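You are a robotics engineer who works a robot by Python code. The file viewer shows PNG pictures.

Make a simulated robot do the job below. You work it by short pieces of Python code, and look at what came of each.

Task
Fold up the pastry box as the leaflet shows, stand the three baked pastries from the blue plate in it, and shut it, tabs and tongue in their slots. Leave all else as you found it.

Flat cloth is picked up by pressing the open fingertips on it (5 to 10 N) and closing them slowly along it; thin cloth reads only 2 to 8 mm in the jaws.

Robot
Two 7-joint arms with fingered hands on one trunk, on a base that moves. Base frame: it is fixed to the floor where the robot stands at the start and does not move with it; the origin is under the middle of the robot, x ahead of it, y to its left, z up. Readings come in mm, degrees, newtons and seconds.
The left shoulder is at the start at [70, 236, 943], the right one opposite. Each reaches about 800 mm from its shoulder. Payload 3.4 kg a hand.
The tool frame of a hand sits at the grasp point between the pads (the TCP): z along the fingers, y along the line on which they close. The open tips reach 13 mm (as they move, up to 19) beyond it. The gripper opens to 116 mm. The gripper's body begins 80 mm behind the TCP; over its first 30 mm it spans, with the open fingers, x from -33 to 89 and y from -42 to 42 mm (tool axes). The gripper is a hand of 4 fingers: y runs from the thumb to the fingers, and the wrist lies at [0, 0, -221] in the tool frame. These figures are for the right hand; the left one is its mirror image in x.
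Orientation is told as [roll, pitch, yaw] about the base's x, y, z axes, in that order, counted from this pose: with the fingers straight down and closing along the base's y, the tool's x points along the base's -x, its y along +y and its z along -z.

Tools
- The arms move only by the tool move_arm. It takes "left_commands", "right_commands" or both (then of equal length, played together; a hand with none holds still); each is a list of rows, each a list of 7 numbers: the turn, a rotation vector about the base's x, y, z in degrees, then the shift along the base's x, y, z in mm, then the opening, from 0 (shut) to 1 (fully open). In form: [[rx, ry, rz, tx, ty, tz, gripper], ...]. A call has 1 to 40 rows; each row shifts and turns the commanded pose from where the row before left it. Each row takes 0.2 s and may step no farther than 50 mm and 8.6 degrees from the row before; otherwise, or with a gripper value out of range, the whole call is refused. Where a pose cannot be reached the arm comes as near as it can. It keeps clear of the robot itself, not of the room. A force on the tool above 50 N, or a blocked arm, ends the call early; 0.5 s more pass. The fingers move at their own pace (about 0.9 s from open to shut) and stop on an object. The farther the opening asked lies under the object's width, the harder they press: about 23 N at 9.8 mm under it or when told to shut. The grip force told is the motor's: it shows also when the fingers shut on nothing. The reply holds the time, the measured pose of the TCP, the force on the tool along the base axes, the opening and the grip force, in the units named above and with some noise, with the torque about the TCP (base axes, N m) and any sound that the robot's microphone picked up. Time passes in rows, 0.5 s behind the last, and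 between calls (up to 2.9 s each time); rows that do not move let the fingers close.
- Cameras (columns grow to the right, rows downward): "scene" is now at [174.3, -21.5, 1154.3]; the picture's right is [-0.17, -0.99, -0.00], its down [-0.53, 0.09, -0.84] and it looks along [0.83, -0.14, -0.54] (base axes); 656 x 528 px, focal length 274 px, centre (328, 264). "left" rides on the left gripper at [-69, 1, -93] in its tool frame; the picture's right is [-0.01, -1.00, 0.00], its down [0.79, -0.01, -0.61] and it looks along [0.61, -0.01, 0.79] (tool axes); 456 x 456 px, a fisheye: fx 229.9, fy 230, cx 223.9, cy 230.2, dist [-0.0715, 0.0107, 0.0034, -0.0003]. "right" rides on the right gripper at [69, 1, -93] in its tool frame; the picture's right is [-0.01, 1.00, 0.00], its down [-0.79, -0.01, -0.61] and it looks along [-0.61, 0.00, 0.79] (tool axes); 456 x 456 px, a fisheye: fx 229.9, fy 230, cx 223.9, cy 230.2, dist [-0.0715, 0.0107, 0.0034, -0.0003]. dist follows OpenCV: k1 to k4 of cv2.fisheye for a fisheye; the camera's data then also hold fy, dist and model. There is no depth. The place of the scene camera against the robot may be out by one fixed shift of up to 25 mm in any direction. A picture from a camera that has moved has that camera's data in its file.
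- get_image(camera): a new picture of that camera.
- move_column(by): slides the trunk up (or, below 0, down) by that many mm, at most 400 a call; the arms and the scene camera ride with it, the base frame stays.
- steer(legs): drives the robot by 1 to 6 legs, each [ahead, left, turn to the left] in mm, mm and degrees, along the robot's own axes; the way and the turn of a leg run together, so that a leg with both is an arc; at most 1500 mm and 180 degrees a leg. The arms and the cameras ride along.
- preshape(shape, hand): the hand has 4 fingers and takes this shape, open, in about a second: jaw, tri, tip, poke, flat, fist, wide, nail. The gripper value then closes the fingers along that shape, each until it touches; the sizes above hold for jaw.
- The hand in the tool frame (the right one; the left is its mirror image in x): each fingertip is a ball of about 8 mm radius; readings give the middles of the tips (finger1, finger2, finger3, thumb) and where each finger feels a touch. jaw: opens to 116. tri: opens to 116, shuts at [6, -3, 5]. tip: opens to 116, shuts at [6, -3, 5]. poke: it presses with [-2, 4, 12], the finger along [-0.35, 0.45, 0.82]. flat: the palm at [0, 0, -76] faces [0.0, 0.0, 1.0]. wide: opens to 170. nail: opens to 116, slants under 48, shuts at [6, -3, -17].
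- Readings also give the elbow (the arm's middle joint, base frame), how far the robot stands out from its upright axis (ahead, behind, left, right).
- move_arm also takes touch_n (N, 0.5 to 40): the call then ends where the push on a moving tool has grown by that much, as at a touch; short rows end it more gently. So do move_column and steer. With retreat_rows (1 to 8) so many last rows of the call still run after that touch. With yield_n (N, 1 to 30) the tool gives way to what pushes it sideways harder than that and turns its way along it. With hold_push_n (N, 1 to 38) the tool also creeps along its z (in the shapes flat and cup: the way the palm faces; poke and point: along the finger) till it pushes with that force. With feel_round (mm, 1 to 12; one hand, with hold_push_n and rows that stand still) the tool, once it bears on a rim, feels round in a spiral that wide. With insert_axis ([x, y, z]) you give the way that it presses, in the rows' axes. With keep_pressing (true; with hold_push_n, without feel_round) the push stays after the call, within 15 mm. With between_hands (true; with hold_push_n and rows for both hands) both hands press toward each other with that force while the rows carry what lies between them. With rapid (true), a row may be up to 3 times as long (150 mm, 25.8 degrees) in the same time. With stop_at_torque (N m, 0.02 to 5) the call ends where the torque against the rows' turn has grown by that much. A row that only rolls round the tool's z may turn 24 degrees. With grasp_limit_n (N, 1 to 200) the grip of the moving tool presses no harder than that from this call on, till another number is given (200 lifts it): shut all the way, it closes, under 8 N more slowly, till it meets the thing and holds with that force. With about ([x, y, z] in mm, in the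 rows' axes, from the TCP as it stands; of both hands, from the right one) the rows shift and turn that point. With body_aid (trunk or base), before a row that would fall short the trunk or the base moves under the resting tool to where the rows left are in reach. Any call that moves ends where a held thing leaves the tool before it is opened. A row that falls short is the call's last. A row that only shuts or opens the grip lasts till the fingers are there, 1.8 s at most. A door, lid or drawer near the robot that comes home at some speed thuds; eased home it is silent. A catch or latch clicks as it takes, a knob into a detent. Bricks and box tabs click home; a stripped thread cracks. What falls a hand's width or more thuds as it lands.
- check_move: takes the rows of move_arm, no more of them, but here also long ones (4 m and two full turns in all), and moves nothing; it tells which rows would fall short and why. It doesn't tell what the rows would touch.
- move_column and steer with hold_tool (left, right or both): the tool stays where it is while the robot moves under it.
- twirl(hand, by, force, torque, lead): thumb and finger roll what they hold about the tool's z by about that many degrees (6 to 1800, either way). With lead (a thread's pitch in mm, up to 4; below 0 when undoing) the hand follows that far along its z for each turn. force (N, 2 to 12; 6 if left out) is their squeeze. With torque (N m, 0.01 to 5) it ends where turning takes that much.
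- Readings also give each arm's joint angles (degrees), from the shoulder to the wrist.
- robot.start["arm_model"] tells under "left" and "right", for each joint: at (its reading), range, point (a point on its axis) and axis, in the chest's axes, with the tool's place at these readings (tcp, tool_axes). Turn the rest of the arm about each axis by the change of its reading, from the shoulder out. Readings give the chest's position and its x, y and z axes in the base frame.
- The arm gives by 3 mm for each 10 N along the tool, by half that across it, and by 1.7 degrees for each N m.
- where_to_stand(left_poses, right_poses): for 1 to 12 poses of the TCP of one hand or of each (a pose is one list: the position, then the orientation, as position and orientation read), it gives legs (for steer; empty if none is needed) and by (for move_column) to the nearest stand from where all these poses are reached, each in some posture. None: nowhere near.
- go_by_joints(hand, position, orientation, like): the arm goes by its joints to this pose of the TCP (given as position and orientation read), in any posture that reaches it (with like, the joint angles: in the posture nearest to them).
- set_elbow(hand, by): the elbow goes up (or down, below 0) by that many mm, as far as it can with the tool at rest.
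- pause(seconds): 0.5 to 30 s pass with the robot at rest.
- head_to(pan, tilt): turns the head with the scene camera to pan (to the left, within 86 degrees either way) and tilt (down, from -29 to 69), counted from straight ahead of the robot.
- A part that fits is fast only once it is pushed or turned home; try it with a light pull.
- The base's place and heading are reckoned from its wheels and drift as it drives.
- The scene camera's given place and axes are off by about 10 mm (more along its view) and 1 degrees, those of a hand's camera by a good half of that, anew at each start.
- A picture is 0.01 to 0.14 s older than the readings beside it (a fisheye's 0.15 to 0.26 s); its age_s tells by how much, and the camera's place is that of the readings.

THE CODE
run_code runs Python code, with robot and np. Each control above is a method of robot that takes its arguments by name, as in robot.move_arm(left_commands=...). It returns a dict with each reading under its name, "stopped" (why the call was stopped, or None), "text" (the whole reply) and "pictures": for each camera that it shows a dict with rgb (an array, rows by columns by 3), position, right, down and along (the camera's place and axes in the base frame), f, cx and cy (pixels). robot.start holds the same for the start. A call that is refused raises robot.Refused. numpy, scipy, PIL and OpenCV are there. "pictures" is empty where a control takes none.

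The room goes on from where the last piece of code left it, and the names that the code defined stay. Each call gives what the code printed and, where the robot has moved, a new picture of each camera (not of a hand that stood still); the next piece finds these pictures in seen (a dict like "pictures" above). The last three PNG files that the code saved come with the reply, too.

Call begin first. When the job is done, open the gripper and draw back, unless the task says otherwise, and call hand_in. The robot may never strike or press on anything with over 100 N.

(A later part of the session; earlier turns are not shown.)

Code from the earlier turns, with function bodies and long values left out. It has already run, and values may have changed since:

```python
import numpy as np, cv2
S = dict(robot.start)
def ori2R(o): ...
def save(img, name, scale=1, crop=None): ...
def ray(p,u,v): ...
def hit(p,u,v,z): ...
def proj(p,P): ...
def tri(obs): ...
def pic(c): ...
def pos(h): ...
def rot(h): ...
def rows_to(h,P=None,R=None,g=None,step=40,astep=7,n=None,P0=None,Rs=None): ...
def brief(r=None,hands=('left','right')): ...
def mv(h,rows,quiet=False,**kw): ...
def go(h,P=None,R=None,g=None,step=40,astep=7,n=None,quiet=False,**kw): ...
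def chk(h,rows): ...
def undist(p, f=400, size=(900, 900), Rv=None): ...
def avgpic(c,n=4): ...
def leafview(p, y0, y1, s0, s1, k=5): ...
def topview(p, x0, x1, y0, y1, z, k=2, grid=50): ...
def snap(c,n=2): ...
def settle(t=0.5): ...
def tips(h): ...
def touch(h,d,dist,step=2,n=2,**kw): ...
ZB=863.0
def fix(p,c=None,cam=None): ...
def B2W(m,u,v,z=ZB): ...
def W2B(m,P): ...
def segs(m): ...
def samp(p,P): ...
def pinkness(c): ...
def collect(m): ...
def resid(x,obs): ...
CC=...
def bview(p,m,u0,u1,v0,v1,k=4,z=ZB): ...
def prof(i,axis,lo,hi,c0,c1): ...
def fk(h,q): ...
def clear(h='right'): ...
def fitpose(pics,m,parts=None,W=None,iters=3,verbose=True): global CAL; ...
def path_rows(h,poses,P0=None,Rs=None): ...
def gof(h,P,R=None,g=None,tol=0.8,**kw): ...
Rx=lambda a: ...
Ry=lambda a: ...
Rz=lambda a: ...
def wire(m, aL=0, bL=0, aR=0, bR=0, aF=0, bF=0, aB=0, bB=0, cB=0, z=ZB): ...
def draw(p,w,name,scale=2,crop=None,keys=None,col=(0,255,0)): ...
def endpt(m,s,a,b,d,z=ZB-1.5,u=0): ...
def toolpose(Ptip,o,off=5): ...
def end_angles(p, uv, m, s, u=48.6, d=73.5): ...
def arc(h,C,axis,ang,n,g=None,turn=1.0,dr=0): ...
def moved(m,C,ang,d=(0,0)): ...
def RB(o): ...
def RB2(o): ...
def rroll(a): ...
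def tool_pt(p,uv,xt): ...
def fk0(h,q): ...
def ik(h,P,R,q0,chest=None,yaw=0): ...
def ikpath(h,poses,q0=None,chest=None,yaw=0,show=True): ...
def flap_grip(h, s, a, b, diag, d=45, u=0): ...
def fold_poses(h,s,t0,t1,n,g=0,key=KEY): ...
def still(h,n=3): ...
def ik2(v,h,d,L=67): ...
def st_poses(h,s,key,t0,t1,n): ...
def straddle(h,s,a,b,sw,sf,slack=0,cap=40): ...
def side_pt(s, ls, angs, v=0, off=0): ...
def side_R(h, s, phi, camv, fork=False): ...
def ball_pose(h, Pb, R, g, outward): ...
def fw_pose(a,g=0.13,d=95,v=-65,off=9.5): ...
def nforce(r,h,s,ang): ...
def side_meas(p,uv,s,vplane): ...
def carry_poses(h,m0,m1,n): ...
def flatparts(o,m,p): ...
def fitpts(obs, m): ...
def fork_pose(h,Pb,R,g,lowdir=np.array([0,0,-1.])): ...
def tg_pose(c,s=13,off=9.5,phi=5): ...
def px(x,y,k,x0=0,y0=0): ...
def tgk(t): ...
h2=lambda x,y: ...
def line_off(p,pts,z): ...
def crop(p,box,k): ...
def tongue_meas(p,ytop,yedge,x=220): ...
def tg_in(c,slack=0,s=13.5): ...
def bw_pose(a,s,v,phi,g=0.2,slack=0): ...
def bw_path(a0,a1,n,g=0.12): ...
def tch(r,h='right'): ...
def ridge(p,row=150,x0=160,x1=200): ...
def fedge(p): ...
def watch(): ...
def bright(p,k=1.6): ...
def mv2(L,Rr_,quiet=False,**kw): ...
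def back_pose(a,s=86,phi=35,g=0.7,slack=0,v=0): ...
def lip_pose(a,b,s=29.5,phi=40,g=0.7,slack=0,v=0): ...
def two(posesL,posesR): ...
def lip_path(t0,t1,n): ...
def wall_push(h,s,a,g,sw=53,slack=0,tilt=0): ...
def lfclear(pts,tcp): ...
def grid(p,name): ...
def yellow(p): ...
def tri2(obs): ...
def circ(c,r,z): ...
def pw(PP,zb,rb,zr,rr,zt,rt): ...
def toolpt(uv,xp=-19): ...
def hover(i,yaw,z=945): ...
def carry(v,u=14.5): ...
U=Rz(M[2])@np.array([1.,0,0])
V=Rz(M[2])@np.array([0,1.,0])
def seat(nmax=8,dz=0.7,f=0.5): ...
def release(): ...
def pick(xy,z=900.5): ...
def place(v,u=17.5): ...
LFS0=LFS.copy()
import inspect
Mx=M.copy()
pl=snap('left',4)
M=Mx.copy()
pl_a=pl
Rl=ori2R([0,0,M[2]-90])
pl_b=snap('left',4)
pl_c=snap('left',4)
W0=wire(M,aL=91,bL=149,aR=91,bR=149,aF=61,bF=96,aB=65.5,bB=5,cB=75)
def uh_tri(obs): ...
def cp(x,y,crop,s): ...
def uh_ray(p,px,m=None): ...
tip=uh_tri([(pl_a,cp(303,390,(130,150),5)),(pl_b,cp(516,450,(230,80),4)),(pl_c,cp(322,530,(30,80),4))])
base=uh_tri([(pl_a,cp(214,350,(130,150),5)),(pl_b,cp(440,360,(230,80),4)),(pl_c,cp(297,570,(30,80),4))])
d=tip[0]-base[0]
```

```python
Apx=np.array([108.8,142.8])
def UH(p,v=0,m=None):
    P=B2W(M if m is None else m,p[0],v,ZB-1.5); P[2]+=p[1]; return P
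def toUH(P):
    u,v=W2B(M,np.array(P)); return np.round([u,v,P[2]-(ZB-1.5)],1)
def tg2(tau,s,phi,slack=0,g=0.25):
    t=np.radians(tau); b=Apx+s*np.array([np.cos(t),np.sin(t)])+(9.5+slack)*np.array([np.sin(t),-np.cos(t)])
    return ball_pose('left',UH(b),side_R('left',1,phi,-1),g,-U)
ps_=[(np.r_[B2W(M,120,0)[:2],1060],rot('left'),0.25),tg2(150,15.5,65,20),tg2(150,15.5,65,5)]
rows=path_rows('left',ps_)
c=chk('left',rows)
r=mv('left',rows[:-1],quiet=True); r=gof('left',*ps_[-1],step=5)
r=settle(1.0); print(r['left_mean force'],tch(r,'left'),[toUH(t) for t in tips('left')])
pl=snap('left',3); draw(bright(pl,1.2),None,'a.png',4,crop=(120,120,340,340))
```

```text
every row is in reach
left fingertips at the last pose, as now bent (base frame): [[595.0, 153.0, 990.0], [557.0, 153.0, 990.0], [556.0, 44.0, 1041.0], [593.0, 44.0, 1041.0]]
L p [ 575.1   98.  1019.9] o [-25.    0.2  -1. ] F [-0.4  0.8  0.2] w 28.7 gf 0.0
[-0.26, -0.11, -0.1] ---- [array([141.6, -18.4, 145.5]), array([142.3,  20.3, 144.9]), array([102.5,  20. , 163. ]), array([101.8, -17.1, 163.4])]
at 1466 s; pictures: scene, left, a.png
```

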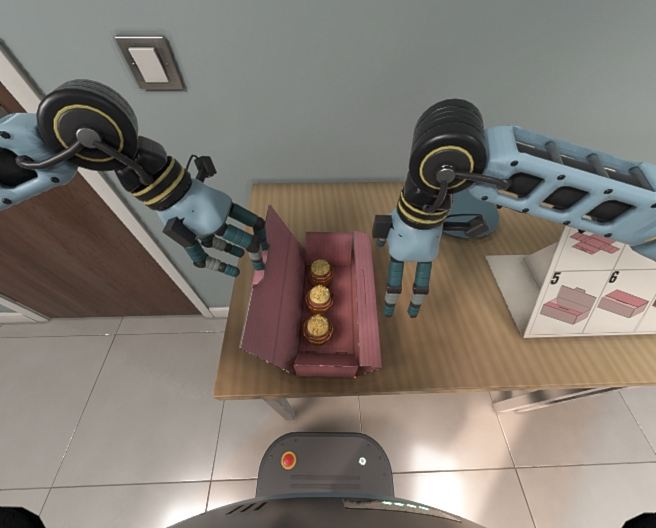

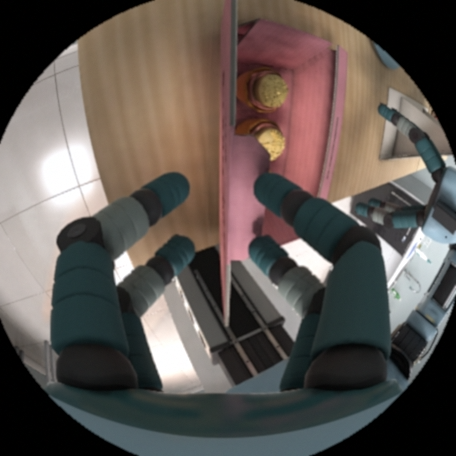

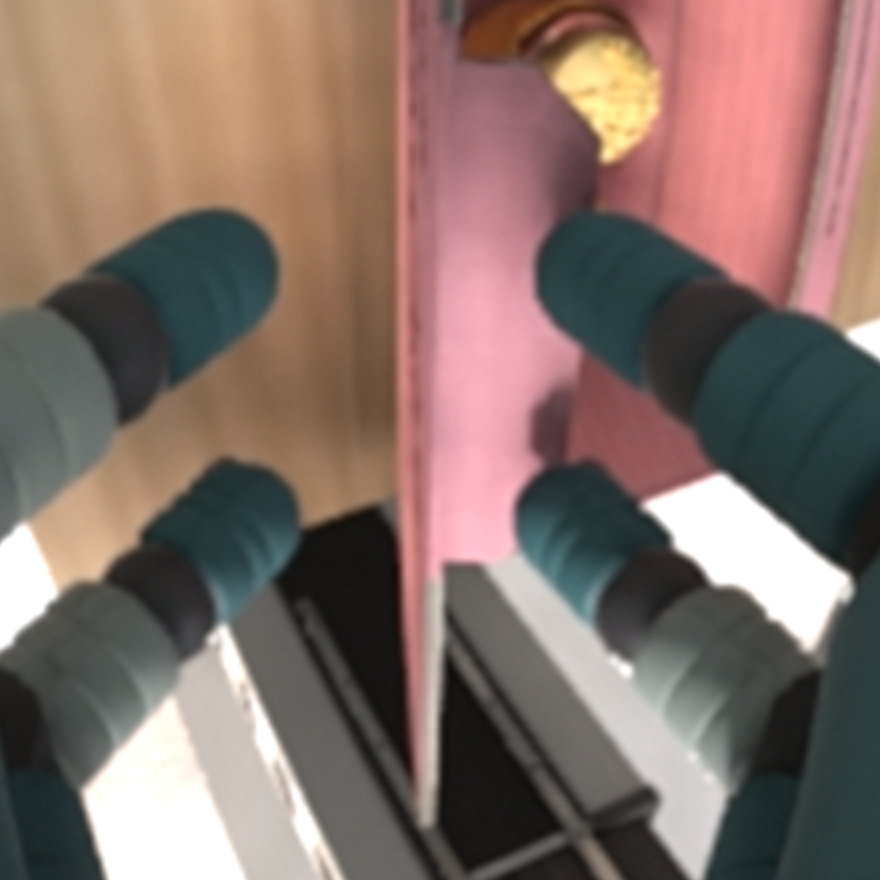

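```python
def wire2(m,aF,bF,aB,bB,cB,off=0):
    # mid-plane (or offset outward) outlines of the long panels
    out={}
    def chain(ls,angs):
        pts=[np.array([51.5,0.])];a=0;ns=[]
        for l,b in zip(ls,angs):
            a+=np.radians(b);pts.append(pts[-1]+l*np.array([np.cos(a),np.sin(a)]));ns.append(off*np.array([np.sin(a),-np.cos(a)]))
        return pts,ns
    def poly(s,L): return np.array([UH((s*p[0],p[1]),v,m) for p,v in L])
    c,n=chain([70.5,19.7,4.7,11.6],[aF,bF,0,0])
    for k,i,j,w in [('F0',0,1,134),('F1',1,4,134),('Fs',2,3,41)]: out[k]=poly(-1,[(c[i]+n[i],-w),(c[i]+n[i],w),(c[j]+n[i],w),(c[j]+n[i],-w)])
    c,n=chain([73,81,10,9.5],[aB,bB,cB,0])
    for k,i,j,w in [('B0',0,1,134),('B1',1,2,134)]: out[k]=poly(1,[(c[i]+n[i],-w),(c[i]+n[i],w),(c[j]+n[i],w),(c[j]+n[i],-w)])
    out['B2']=poly(1,[(c[2]+n[2],-40),(c[2]+n[2],40),(c[3]+n[2],40),(c[4]+n[2],30),(c[4]+n[2],-30),(c[3]+n[2],-40)])
    return out
W0=wire2(M,61,96,65.5,5,80,1.5)
def balls(h,r=8):
    out={}
    for i,t in enumerate(tips(h)):
        a=np.linspace(0,2*np.pi,13)[:-1]; out['t%d'%i]=np.array(t)+r*(np.cos(a)[:,None]*rot(h)[:,1]+np.sin(a)[:,None]*(rot(h)[:,0]*0.79*(1 if h=='right' else -1)+rot(h)[:,2]*0.61))
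    return out
draw(bright(pl,1.2),{**W0,**balls('left')},'a.png',4,crop=(120,80,340,340))
ps=snap('scene',3); draw(bright(ps,1.3),{**W0,**balls('left')},'b.png',5,crop=(200,180,400,390))
print(CC)
```

```text
{'left': array([ 2.3, -1.3,  6.4, -0.2,  0.1,  0. ]), 'right': array([ 2.7,  5.1,  1.2,  0.2, -0.7,  0.4]), 'scene': array([-1. , -8.4,  4.5,  0.7,  0.1, -0.7])}
at 1466 s; pictures: a.png, b.png
```

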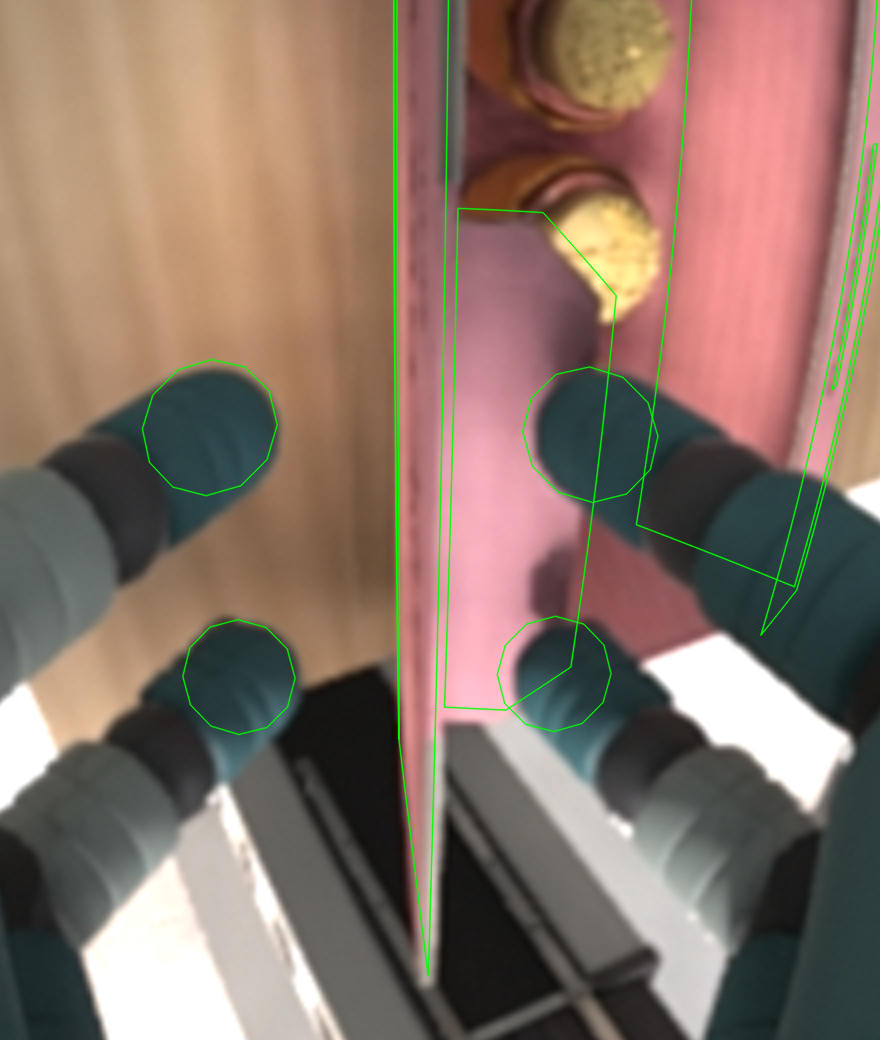

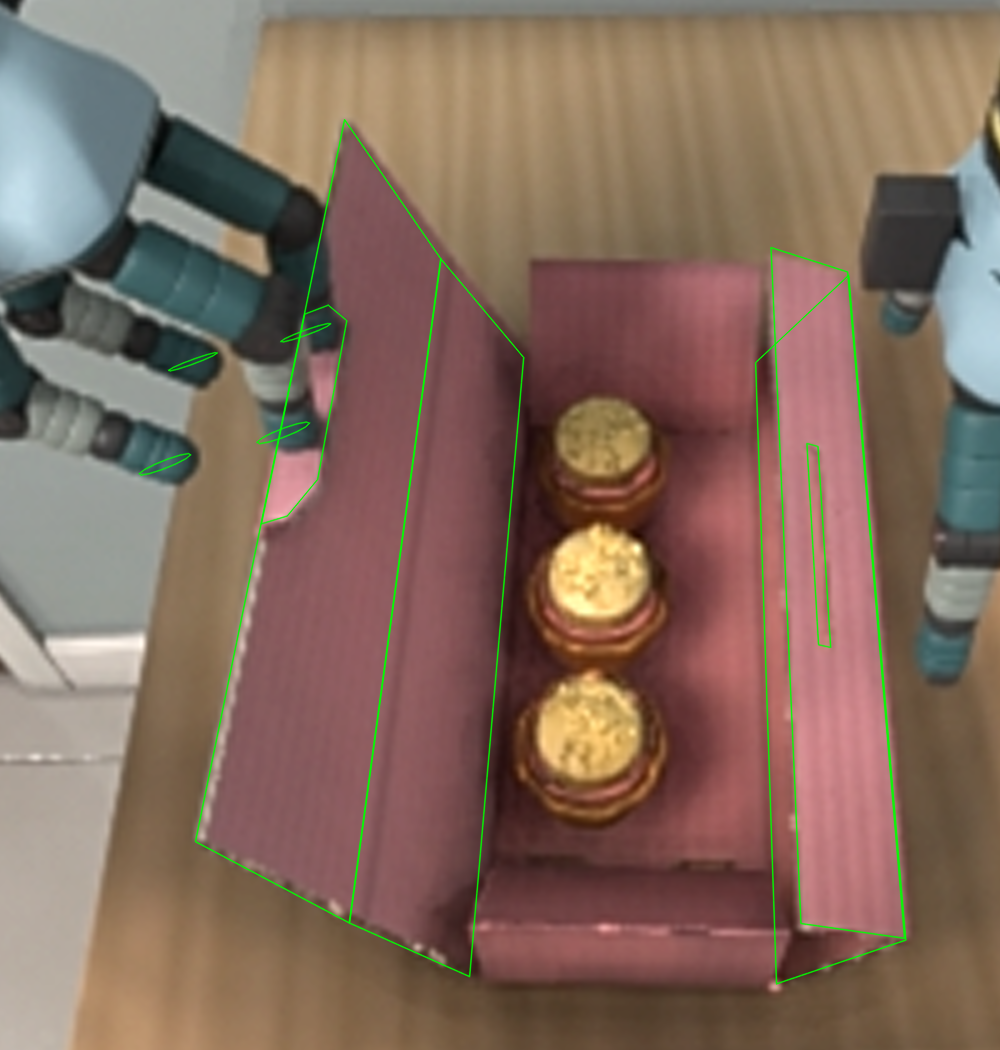

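```python
Apx=np.array([109.9,142.2])
def tgstep(tau):
    k=(tau-150)/50; return tg2(tau,14-2.5*k,65+32*k,0)
r=go('left',*tg2(150,14,65,3),n=2,quiet=True)
for tau in (150,162,174,186):
    r=mv('left',rows_to('left',*tgstep(tau),n=3)+still('left',4),quiet=True)
    t=tips('left'); print(tau,r['left_mean force'],tch(r,'left'),toUH((t[2]+t[3])/2),toUH(tgstep(tau)[0]),toUH(pos('left')),r.get('heard'))
    if np.linalg.norm(r['left_mean force'])>4: break
pl=snap('left',2); ps=snap('scene',2)
W0=wire2(M,61,96,65.5,5,tau-70.5,1.5)
draw(bright(pl,1.2),W0,'a.png',4,crop=(120,80,340,340),keys=['B']); draw(bright(ps,1.3),W0,'b.png',5,crop=(200,180,400,390))
```

```text
150 [-0.08, -0.12, -0.08] ---- [104.4  -0.2 156.8] [125.   -0.  152.4] [126.2  -0.3 152.2] None
162 [0.0, 0.52, 0.42] ---- [ 98.8   1.4 155.2] [123.1  -0.  153.5] [121.    1.1 153.2] None
174 [0.16, 0.24, 0.32] --x- [ 98.4  -0.9 155.3] [121.2   0.  154.1] [121.4  -1.7 155.7] None
186 [0.3, 0.21, 1.53] --xx [ 98.2   2.7 149.9] [119.4   0.  154.6] [121.    1.9 153.2] None
at 1472 s; pictures: scene, left, a.png, b.png
```

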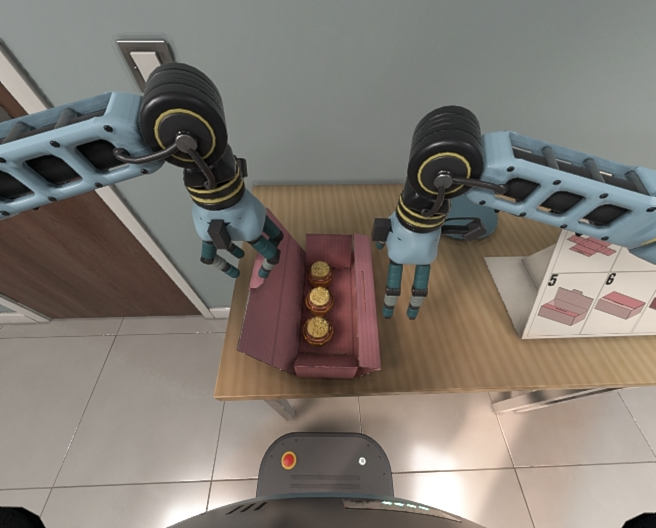

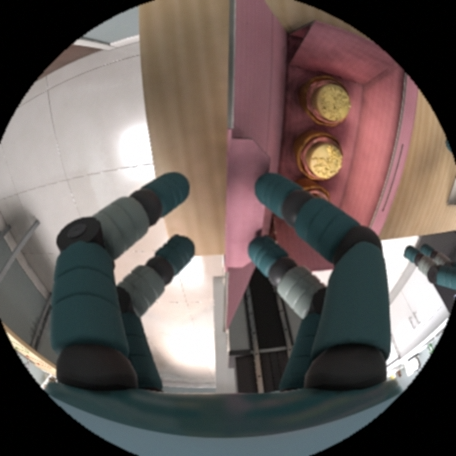

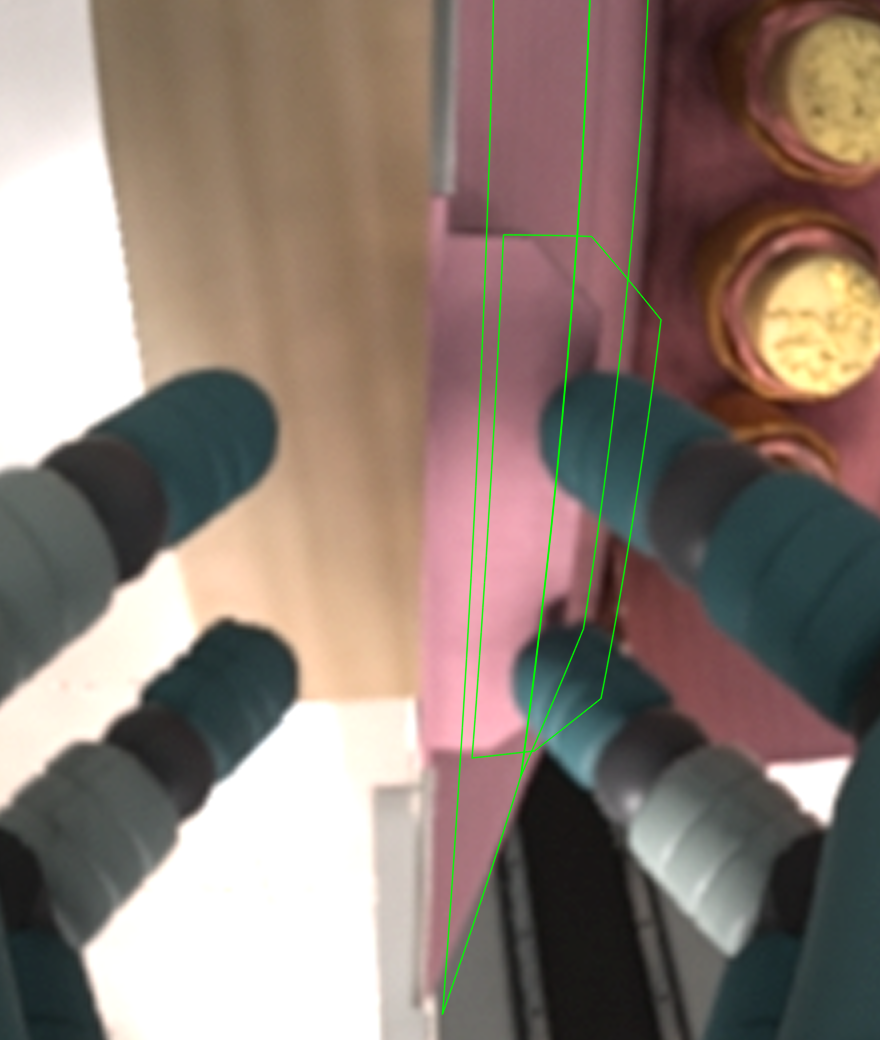

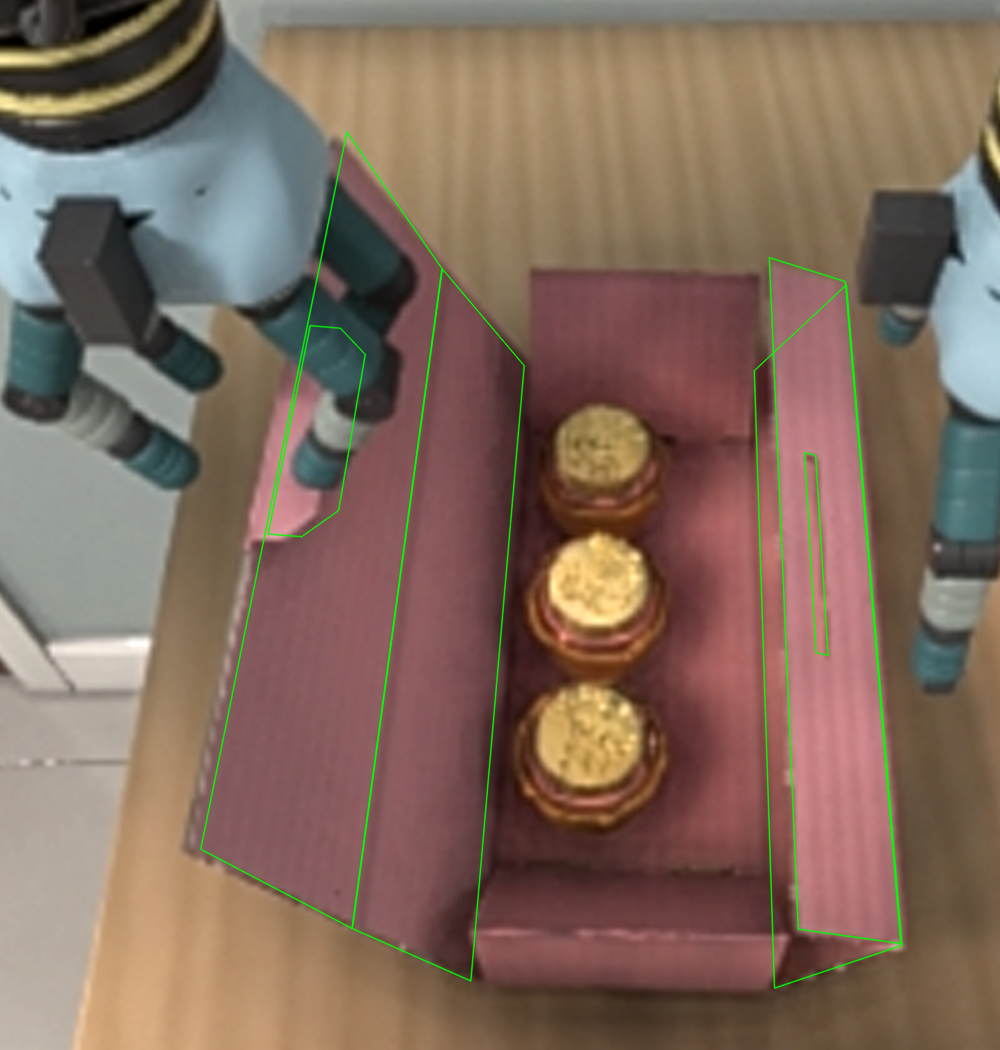

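```python
def uh_row(du,dh,g,rotv=0):
    d=U*du+np.array([0,0,dh]); return [*(V*rotv),*d,g]
for i in range(2):
    r=mv('left',[uh_row(-0.6,-1.3,0.25)]*2+still('left',4),quiet=True)
    t=tips('left'); print(r['left_mean force'],tch(r,'left'),r['left_touch'],toUH((t[2]+t[3])/2),r.get('heard'))
pl=snap('left',2); ps=snap('scene',2)
W0=wire2(M,61,96,64,5,130,1.5)
draw(bright(pl,1.2),W0,'a.png',4,crop=(120,80,340,340),keys=['B']); draw(bright(ps,1.3),W0,'b.png',5,crop=(200,180,400,390))
```

```text
[-0.09, 0.32, 1.54] ---x [None, None, None, [-16.9, -20.8, 11.4]] [ 96.4   0.4 147.8] None
Traceback (most recent call last):
  File "code187", line 5, in <module>
    t=tips('left'); print(r['left_mean force'],tch(r,'left'),r['left_touch'],toUH((t[2]+t[3])/2),r.get('heard'))
                                                             ~^^^^^^^^^^^^^^
KeyError: 'left_touch'
at 1475 s; pictures: scene, left
```

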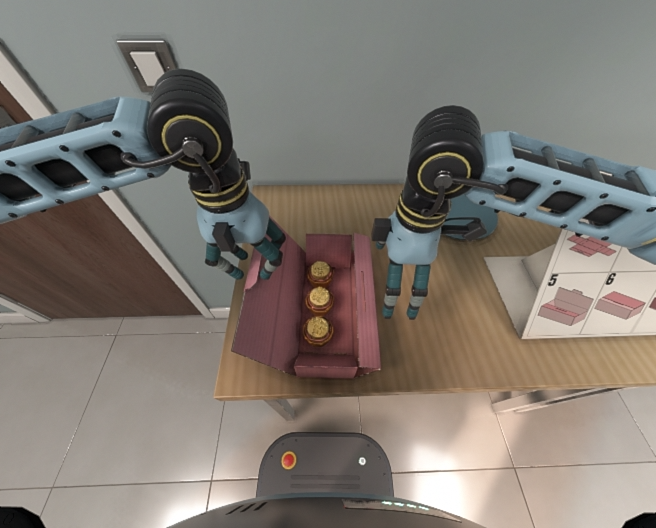

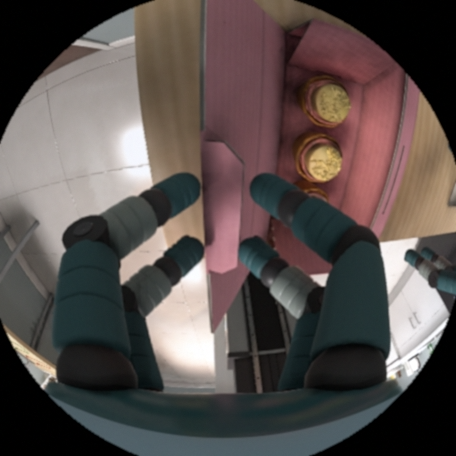

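```python
print(S['left_grip_width'],S['left_fingertips'],r.get('left_mean force'),r.get('heard'))
r=mv('left',[uh_row(-1.5,3,0.3)]*6+[uh_row(0,6,0.3)]*3+still('left',3),quiet=True); print(r.get('heard'),S['left_grip_width'])
settle(1.5)
pl_a=snap('left',3)
R0=ori2R([0,0,M[2]-90])
r=go('left',UH((40,190),-10),R0,0.25,step=20,quiet=True); settle(0.8); pl_c=snap('left',3)
W0=wire2(M,61,96,65.5,5,88,1.5)
draw(bright(pl_a,1.2),W0,'a.png',5,crop=(140,100,300,320),keys=['B']); draw(bright(pl_c,1.2),W0,'b.png',5,crop=(40,100,200,320),keys=['B'])
```

```text
27.0 [[-18.8, 20.8, 5.0], [19.0, 21.2, 6.0], [18.5, -20.8, 3.7], [-19.1, -22.2, 5.4]] [0.18, -0.19, -0.07] None
None 29.4
at 1482 s; pictures: scene, left, a.png, b.png
```

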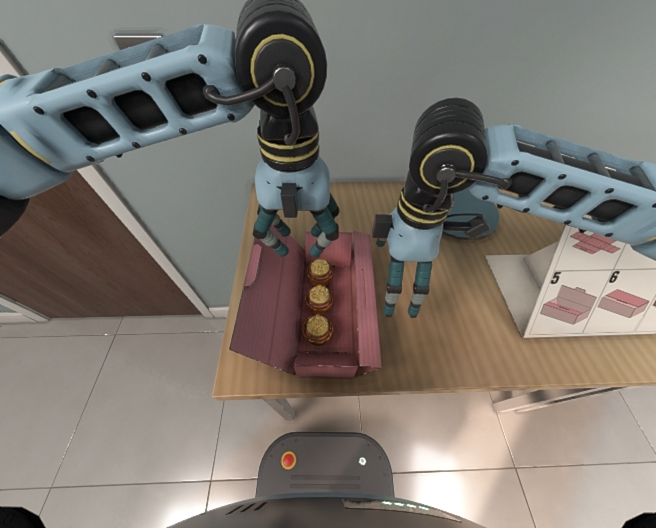

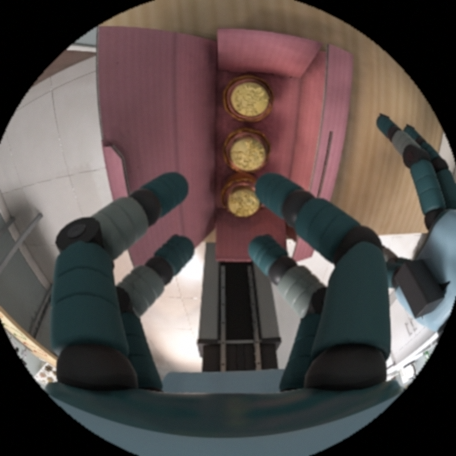

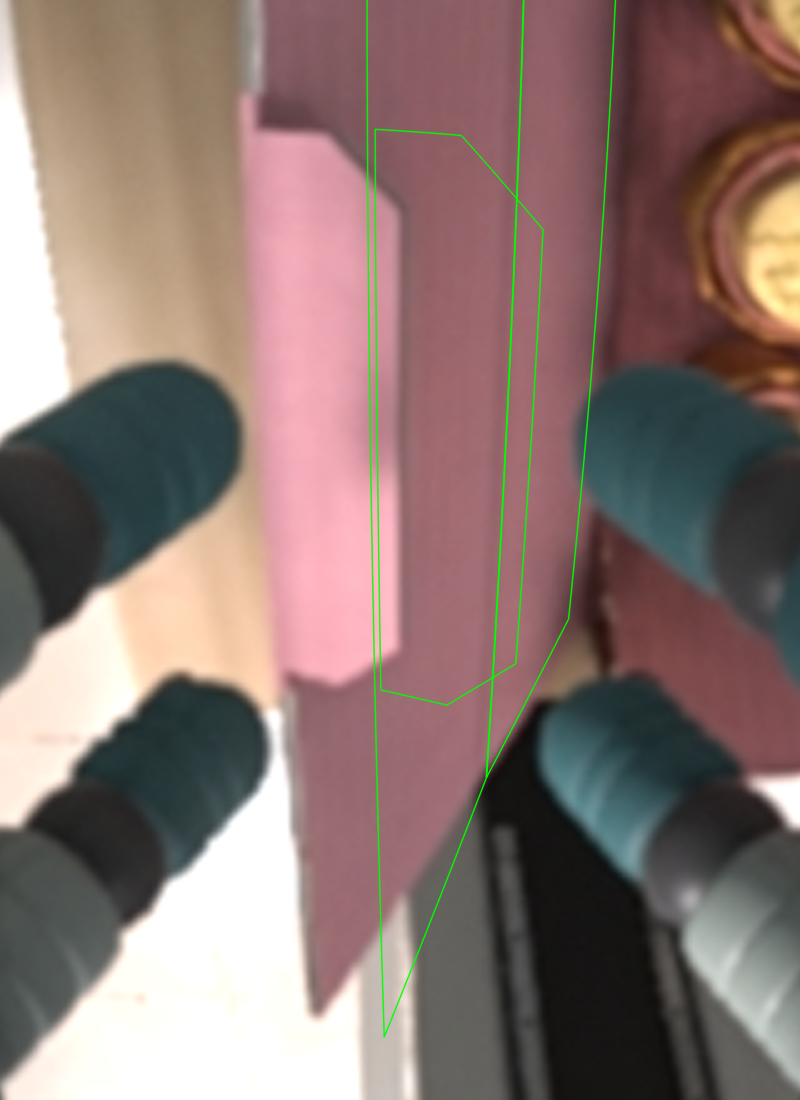

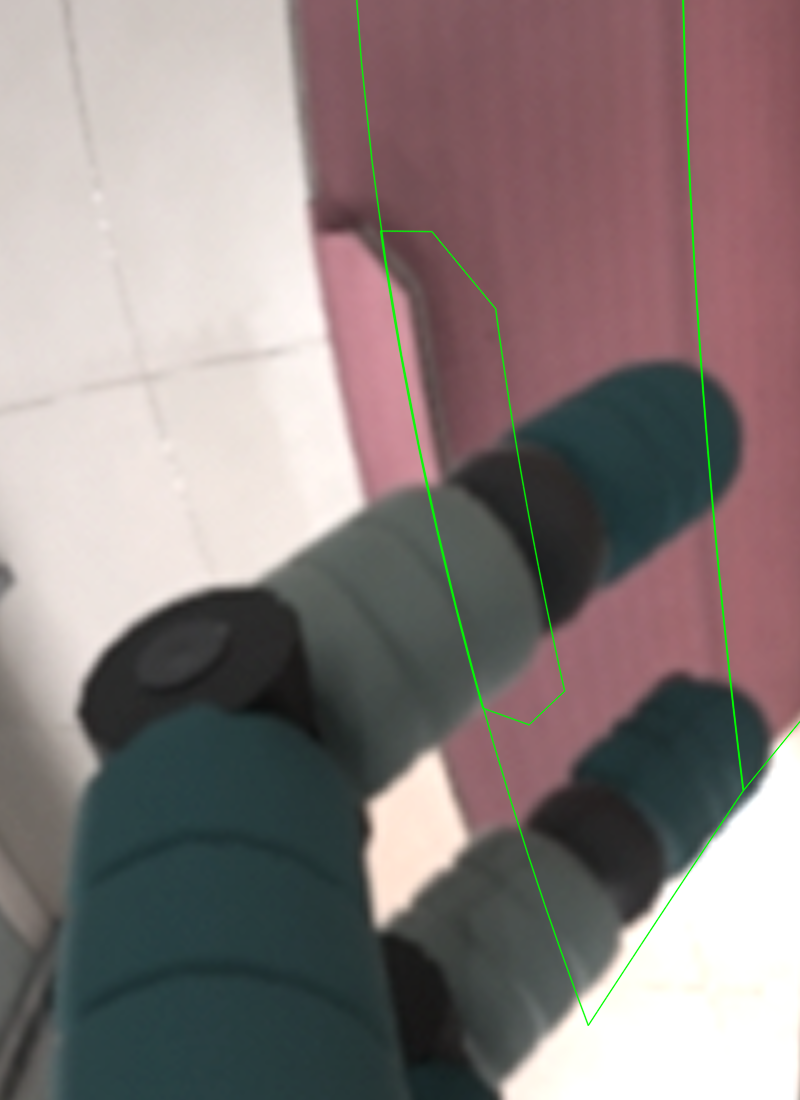

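```python
tip=uh_tri([(pl_a,cp(400,300,(140,100),5)),(pl_c,cp(422,380,(40,100),5))])
base=uh_tri([(pl_a,cp(266,300,(140,100),5)),(pl_c,cp(340,380,(40,100),5))])
print(tip,base); d=tip[0]-base[0]; print(np.hypot(*d),np.degrees(np.arctan2(d[1],d[0])))
e=base[0]-np.array([51.5,0]); print(np.hypot(*e),np.degrees(np.arctan2(e[1],e[0])))
```

```text
(array([106.5, 144.5]), [0.0, -0.0]) (array([122.6, 139.7]), [-0.0, 0.0])
16.85546881651397 163.29157211563626
156.75346335244788 63.00704759029231
at 1482 s; pictures: none, as the robot has not moved
```

```python
r=go('left',UH((215,195),-20),R0,0.1,step=25,quiet=True); settle(0.8); pl_b=snap('left',3)
W0=wire2(M,61,96,60.5,5,97,1.5)
draw(bright(pl_b,1.2),W0,'a.png',5,crop=(260,80,420,300),keys=['B'])
```

```text
at 1485 s; pictures: scene, left, a.png
```

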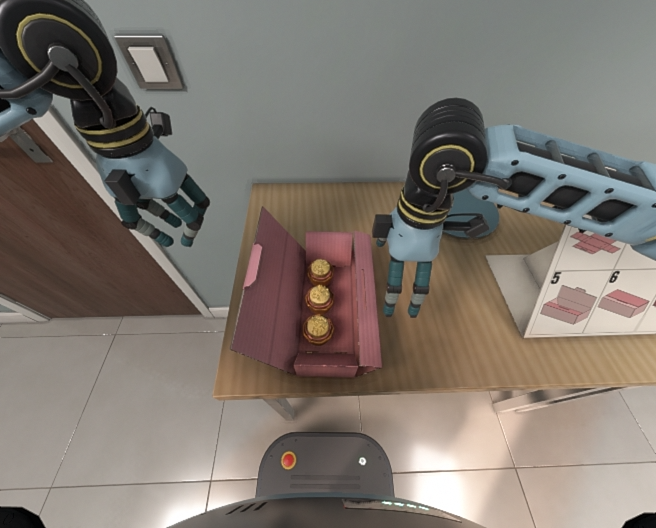

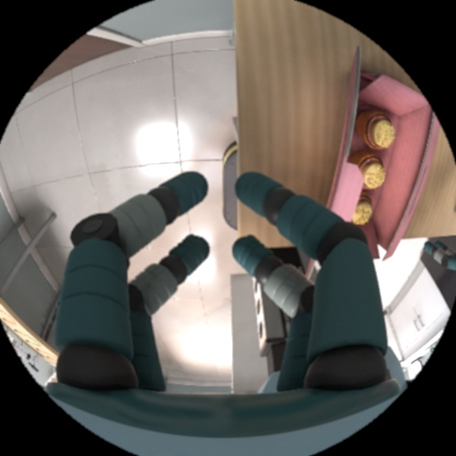

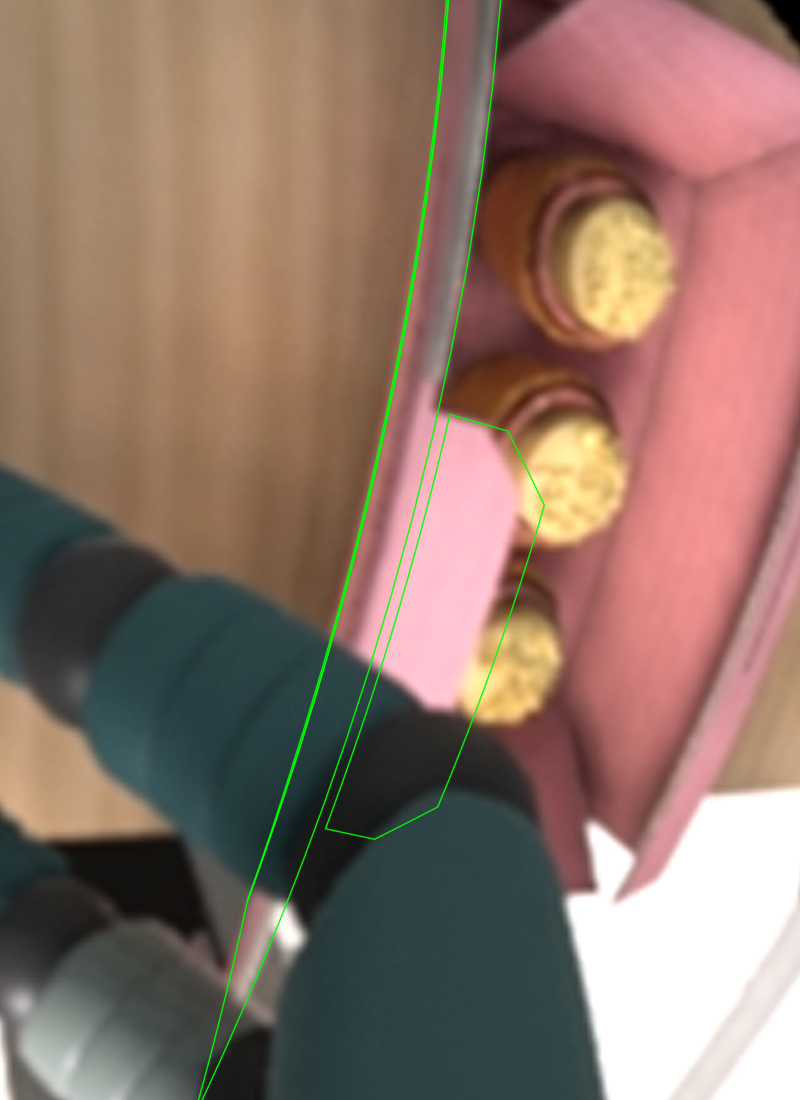

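```python
tip=uh_tri([(pl_a,cp(400,300,(140,100),5)),(pl_c,cp(422,380,(40,100),5)),(pl_b,cp(500,585,(260,80),5))])
base=uh_tri([(pl_a,cp(266,300,(140,100),5)),(pl_c,cp(340,380,(40,100),5)),(pl_b,cp(420,470,(260,80),5))])
print(tip,base); d=tip[0]-base[0]; print(np.hypot(*d),np.degrees(np.arctan2(d[1],d[0])))
e=base[0]-np.array([51.5,0]); print(np.hypot(*e),np.degrees(np.arctan2(e[1],e[0])))
def Lp(a,b,s,phi,g=0.35,slack=0,v=0):
    Pb=side_pt(1,[73,s],[a,b],v,9.5+slack); R=side_R('left',1,phi,-1,fork=True)
    return fork_pose('left',Pb,R,g)      # lower pair on the lid
def Rp(a,s=58,phi=75,g=1.0,slack=0,v=0):
    Pb=side_pt(-1,[s],[a],v,9.5+slack); R=side_R('right',-1,phi,-1,fork=True)
    return fork_pose('right',Pb,R,g,lowdir=U)   # inner pair on the front wall
PL=[Lp(60,5,72,15,slack=30),Lp(60,5,72,15),Lp(75,5,72,25),Lp(91,5,72,35),Lp(91,45,70,50),Lp(91,88,66,60)]
PR=[Rp(61,58,52,slack=25),Rp(61,58,52),Rp(75,58,62),Rp(91,58,78)]
print('left'); print(ikpath('left',PL,chest=None)); print('right'); print(ikpath('right',PR))
print(S['left_joint angles'],S['right_joint angles'],S['chest position'])
```

```text
(array([106.6, 144.2]), [0.09, -0.06, -0.05]) (array([123.4, 137.6]), [0.57, -0.39, -0.28])
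18.07983771721689 158.614987949689
155.28223671178145 62.4070529898517
left
[ 43.  77. -63. 108. -24.  58.  -8.] err 0.0 elbow [ 314.  468. 1134.] wrist [ 579.  342. 1050.]
[ 45.  75. -63. 112. -27.  54.  -3.] err 0.0 elbow [ 322.  465. 1131.] wrist [ 579.  315. 1063.]
[ 57.  72. -67. 119. -44.  49.  19.] err 0.0 elbow [ 345.  459. 1137.] wrist [ 578.  263. 1114.]
[ 70.  63. -75. 121. -62.  49.  42.] err 0.0 elbow [ 387.  439. 1146.] wrist [ 577.  201. 1153.]
[ 84.  48. -86. 119. -78.  54.  66.] err 0.0 elbow [ 451.  389. 1169.] wrist [ 576.  112. 1176.]
[ 85.  36. -92. 114. -88.  58.  75.] err 0.0 elbow [ 483.  345. 1168.] wrist [ 576.   55. 1151.]
(np.float64(0.00659790498515883), np.float64(22.502712619140468))
right
[ 48.  65. -67. 117. -84.  56.  40.] err 0.0 elbow [ 357. -502. 1104.] wrist [ 572. -290. 1062.]
[ 50.  62. -67. 119. -86.  58.  46.] err 0.0 elbow [ 369. -495. 1100.] wrist [ 572. -268. 1074.]
[ 57.  56. -70. 120. -95.  68.  59.] err 0.0 elbow [ 400. -476. 1103.] wrist [ 572. -225. 1106.]
[  70.   43.  -78.  117. -100.   83.   73.] err 0.0 elbow [ 454. -431. 1118.] wrist [ 573. -152. 1137.]
(np.float64(0.009494799068960549), np.float64(23.937248399833052))
[90.0, 57.5, -73.6, 114.7, -83.1, 105.0, -32.0] [82.2, 40.6, -78.7, 117.2, -92.6, 97.9, 76.4] [178.6, -29.6, 1188.2]
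at 1485 s; pictures: none, as the robot has not moved
```

```python
LFS=LFS0+np.array([0,-3.,0])
pl0=Lp(60,5,73,12,slack=35); pl1=Lp(60,5,73,12,slack=10)
pr0=Rp(61,58,52,slack=35); pr1=Rp(61,58,52,slack=10)
midL=(UH((230,185),0),side_R('left',1,55,-1,fork=True),0.35)
midR=(UH((-150,85),0),side_R('right',-1,70,-1,fork=True),1.0)
q=S['right_joint angles']
for p in (midR,pr0,pr1):
    q,e,pts=ik('right',p[0],p[1],q); print(lfclear(pts,p[0]))
L,Rr_=two([midL,pl0],[midR,pr0])
c=robot.check_move(left_commands=[[float(x) for x in q] for q in L],right_commands=[[float(x) for x in q] for q in Rr_]); print(c['text'].split('\n')[0],len(L))
if 'every row is in reach' in c['text']:
    r=mv2(L,Rr_); clear('right')
    L,Rr_=two([pl1],[pr1]); r=mv2(L+still('left',3),Rr_+still('right',3))
    pr=snap('right',3); ps=snap('scene',3); pl=snap('left',2)
    W0=wire2(M,61,96,60,5,94,1.5)
    draw(bright(pr,1.4),{**W0,**balls('right')},'a.png',3,crop=(40,150,420,400)); draw(bright(ps,1.3),{**W0},'b.png',4,crop=(170,160,440,400)); draw(bright(pl,1.4),{**W0,**balls('left')},'c.png',2)
```

```text
[244. 143. 158.]
[262.  92.  97.]
[250. 108. 119.]
every row is in reach 18
L p [578.2 132.5 992.7] o [ 5.9 77.9 95.5] F [-0.6  0.3 -1.1] w 40.6 gf 0.0
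R p [ 571.5 -163.9  883.4] o [ -0.4 -37.6  90.4] F [ 0.6 -0.5 -0.3] w 116.0 gf 0.1
right axis dist to leaflet (upper, fore, hand) [267.  93.  98.] elbow [354.8, -508.0, 1125.4] q [54.3, 67.3, -75.2, 116.6, -80.6, 53.2, 36.5]
L p [ 577.2  110.7 1001.7] o [ 2.5 78.  92.1] F [ 0.2 -0.1  0. ] w 40.6 gf 0.0
R p [ 572.5 -140.2  896.6] o [ -0.9 -38.1  90.3] F [ 0.1 -0.4 -0.1] w 116.0 gf 0.0
  | left_mean force: [0.37, -0.31, 0.07]
  | right_mean force: [0.47, 0.05, 0.07]
at 1490 s; pictures: scene, right, left, a.png, b.png, c.png
```

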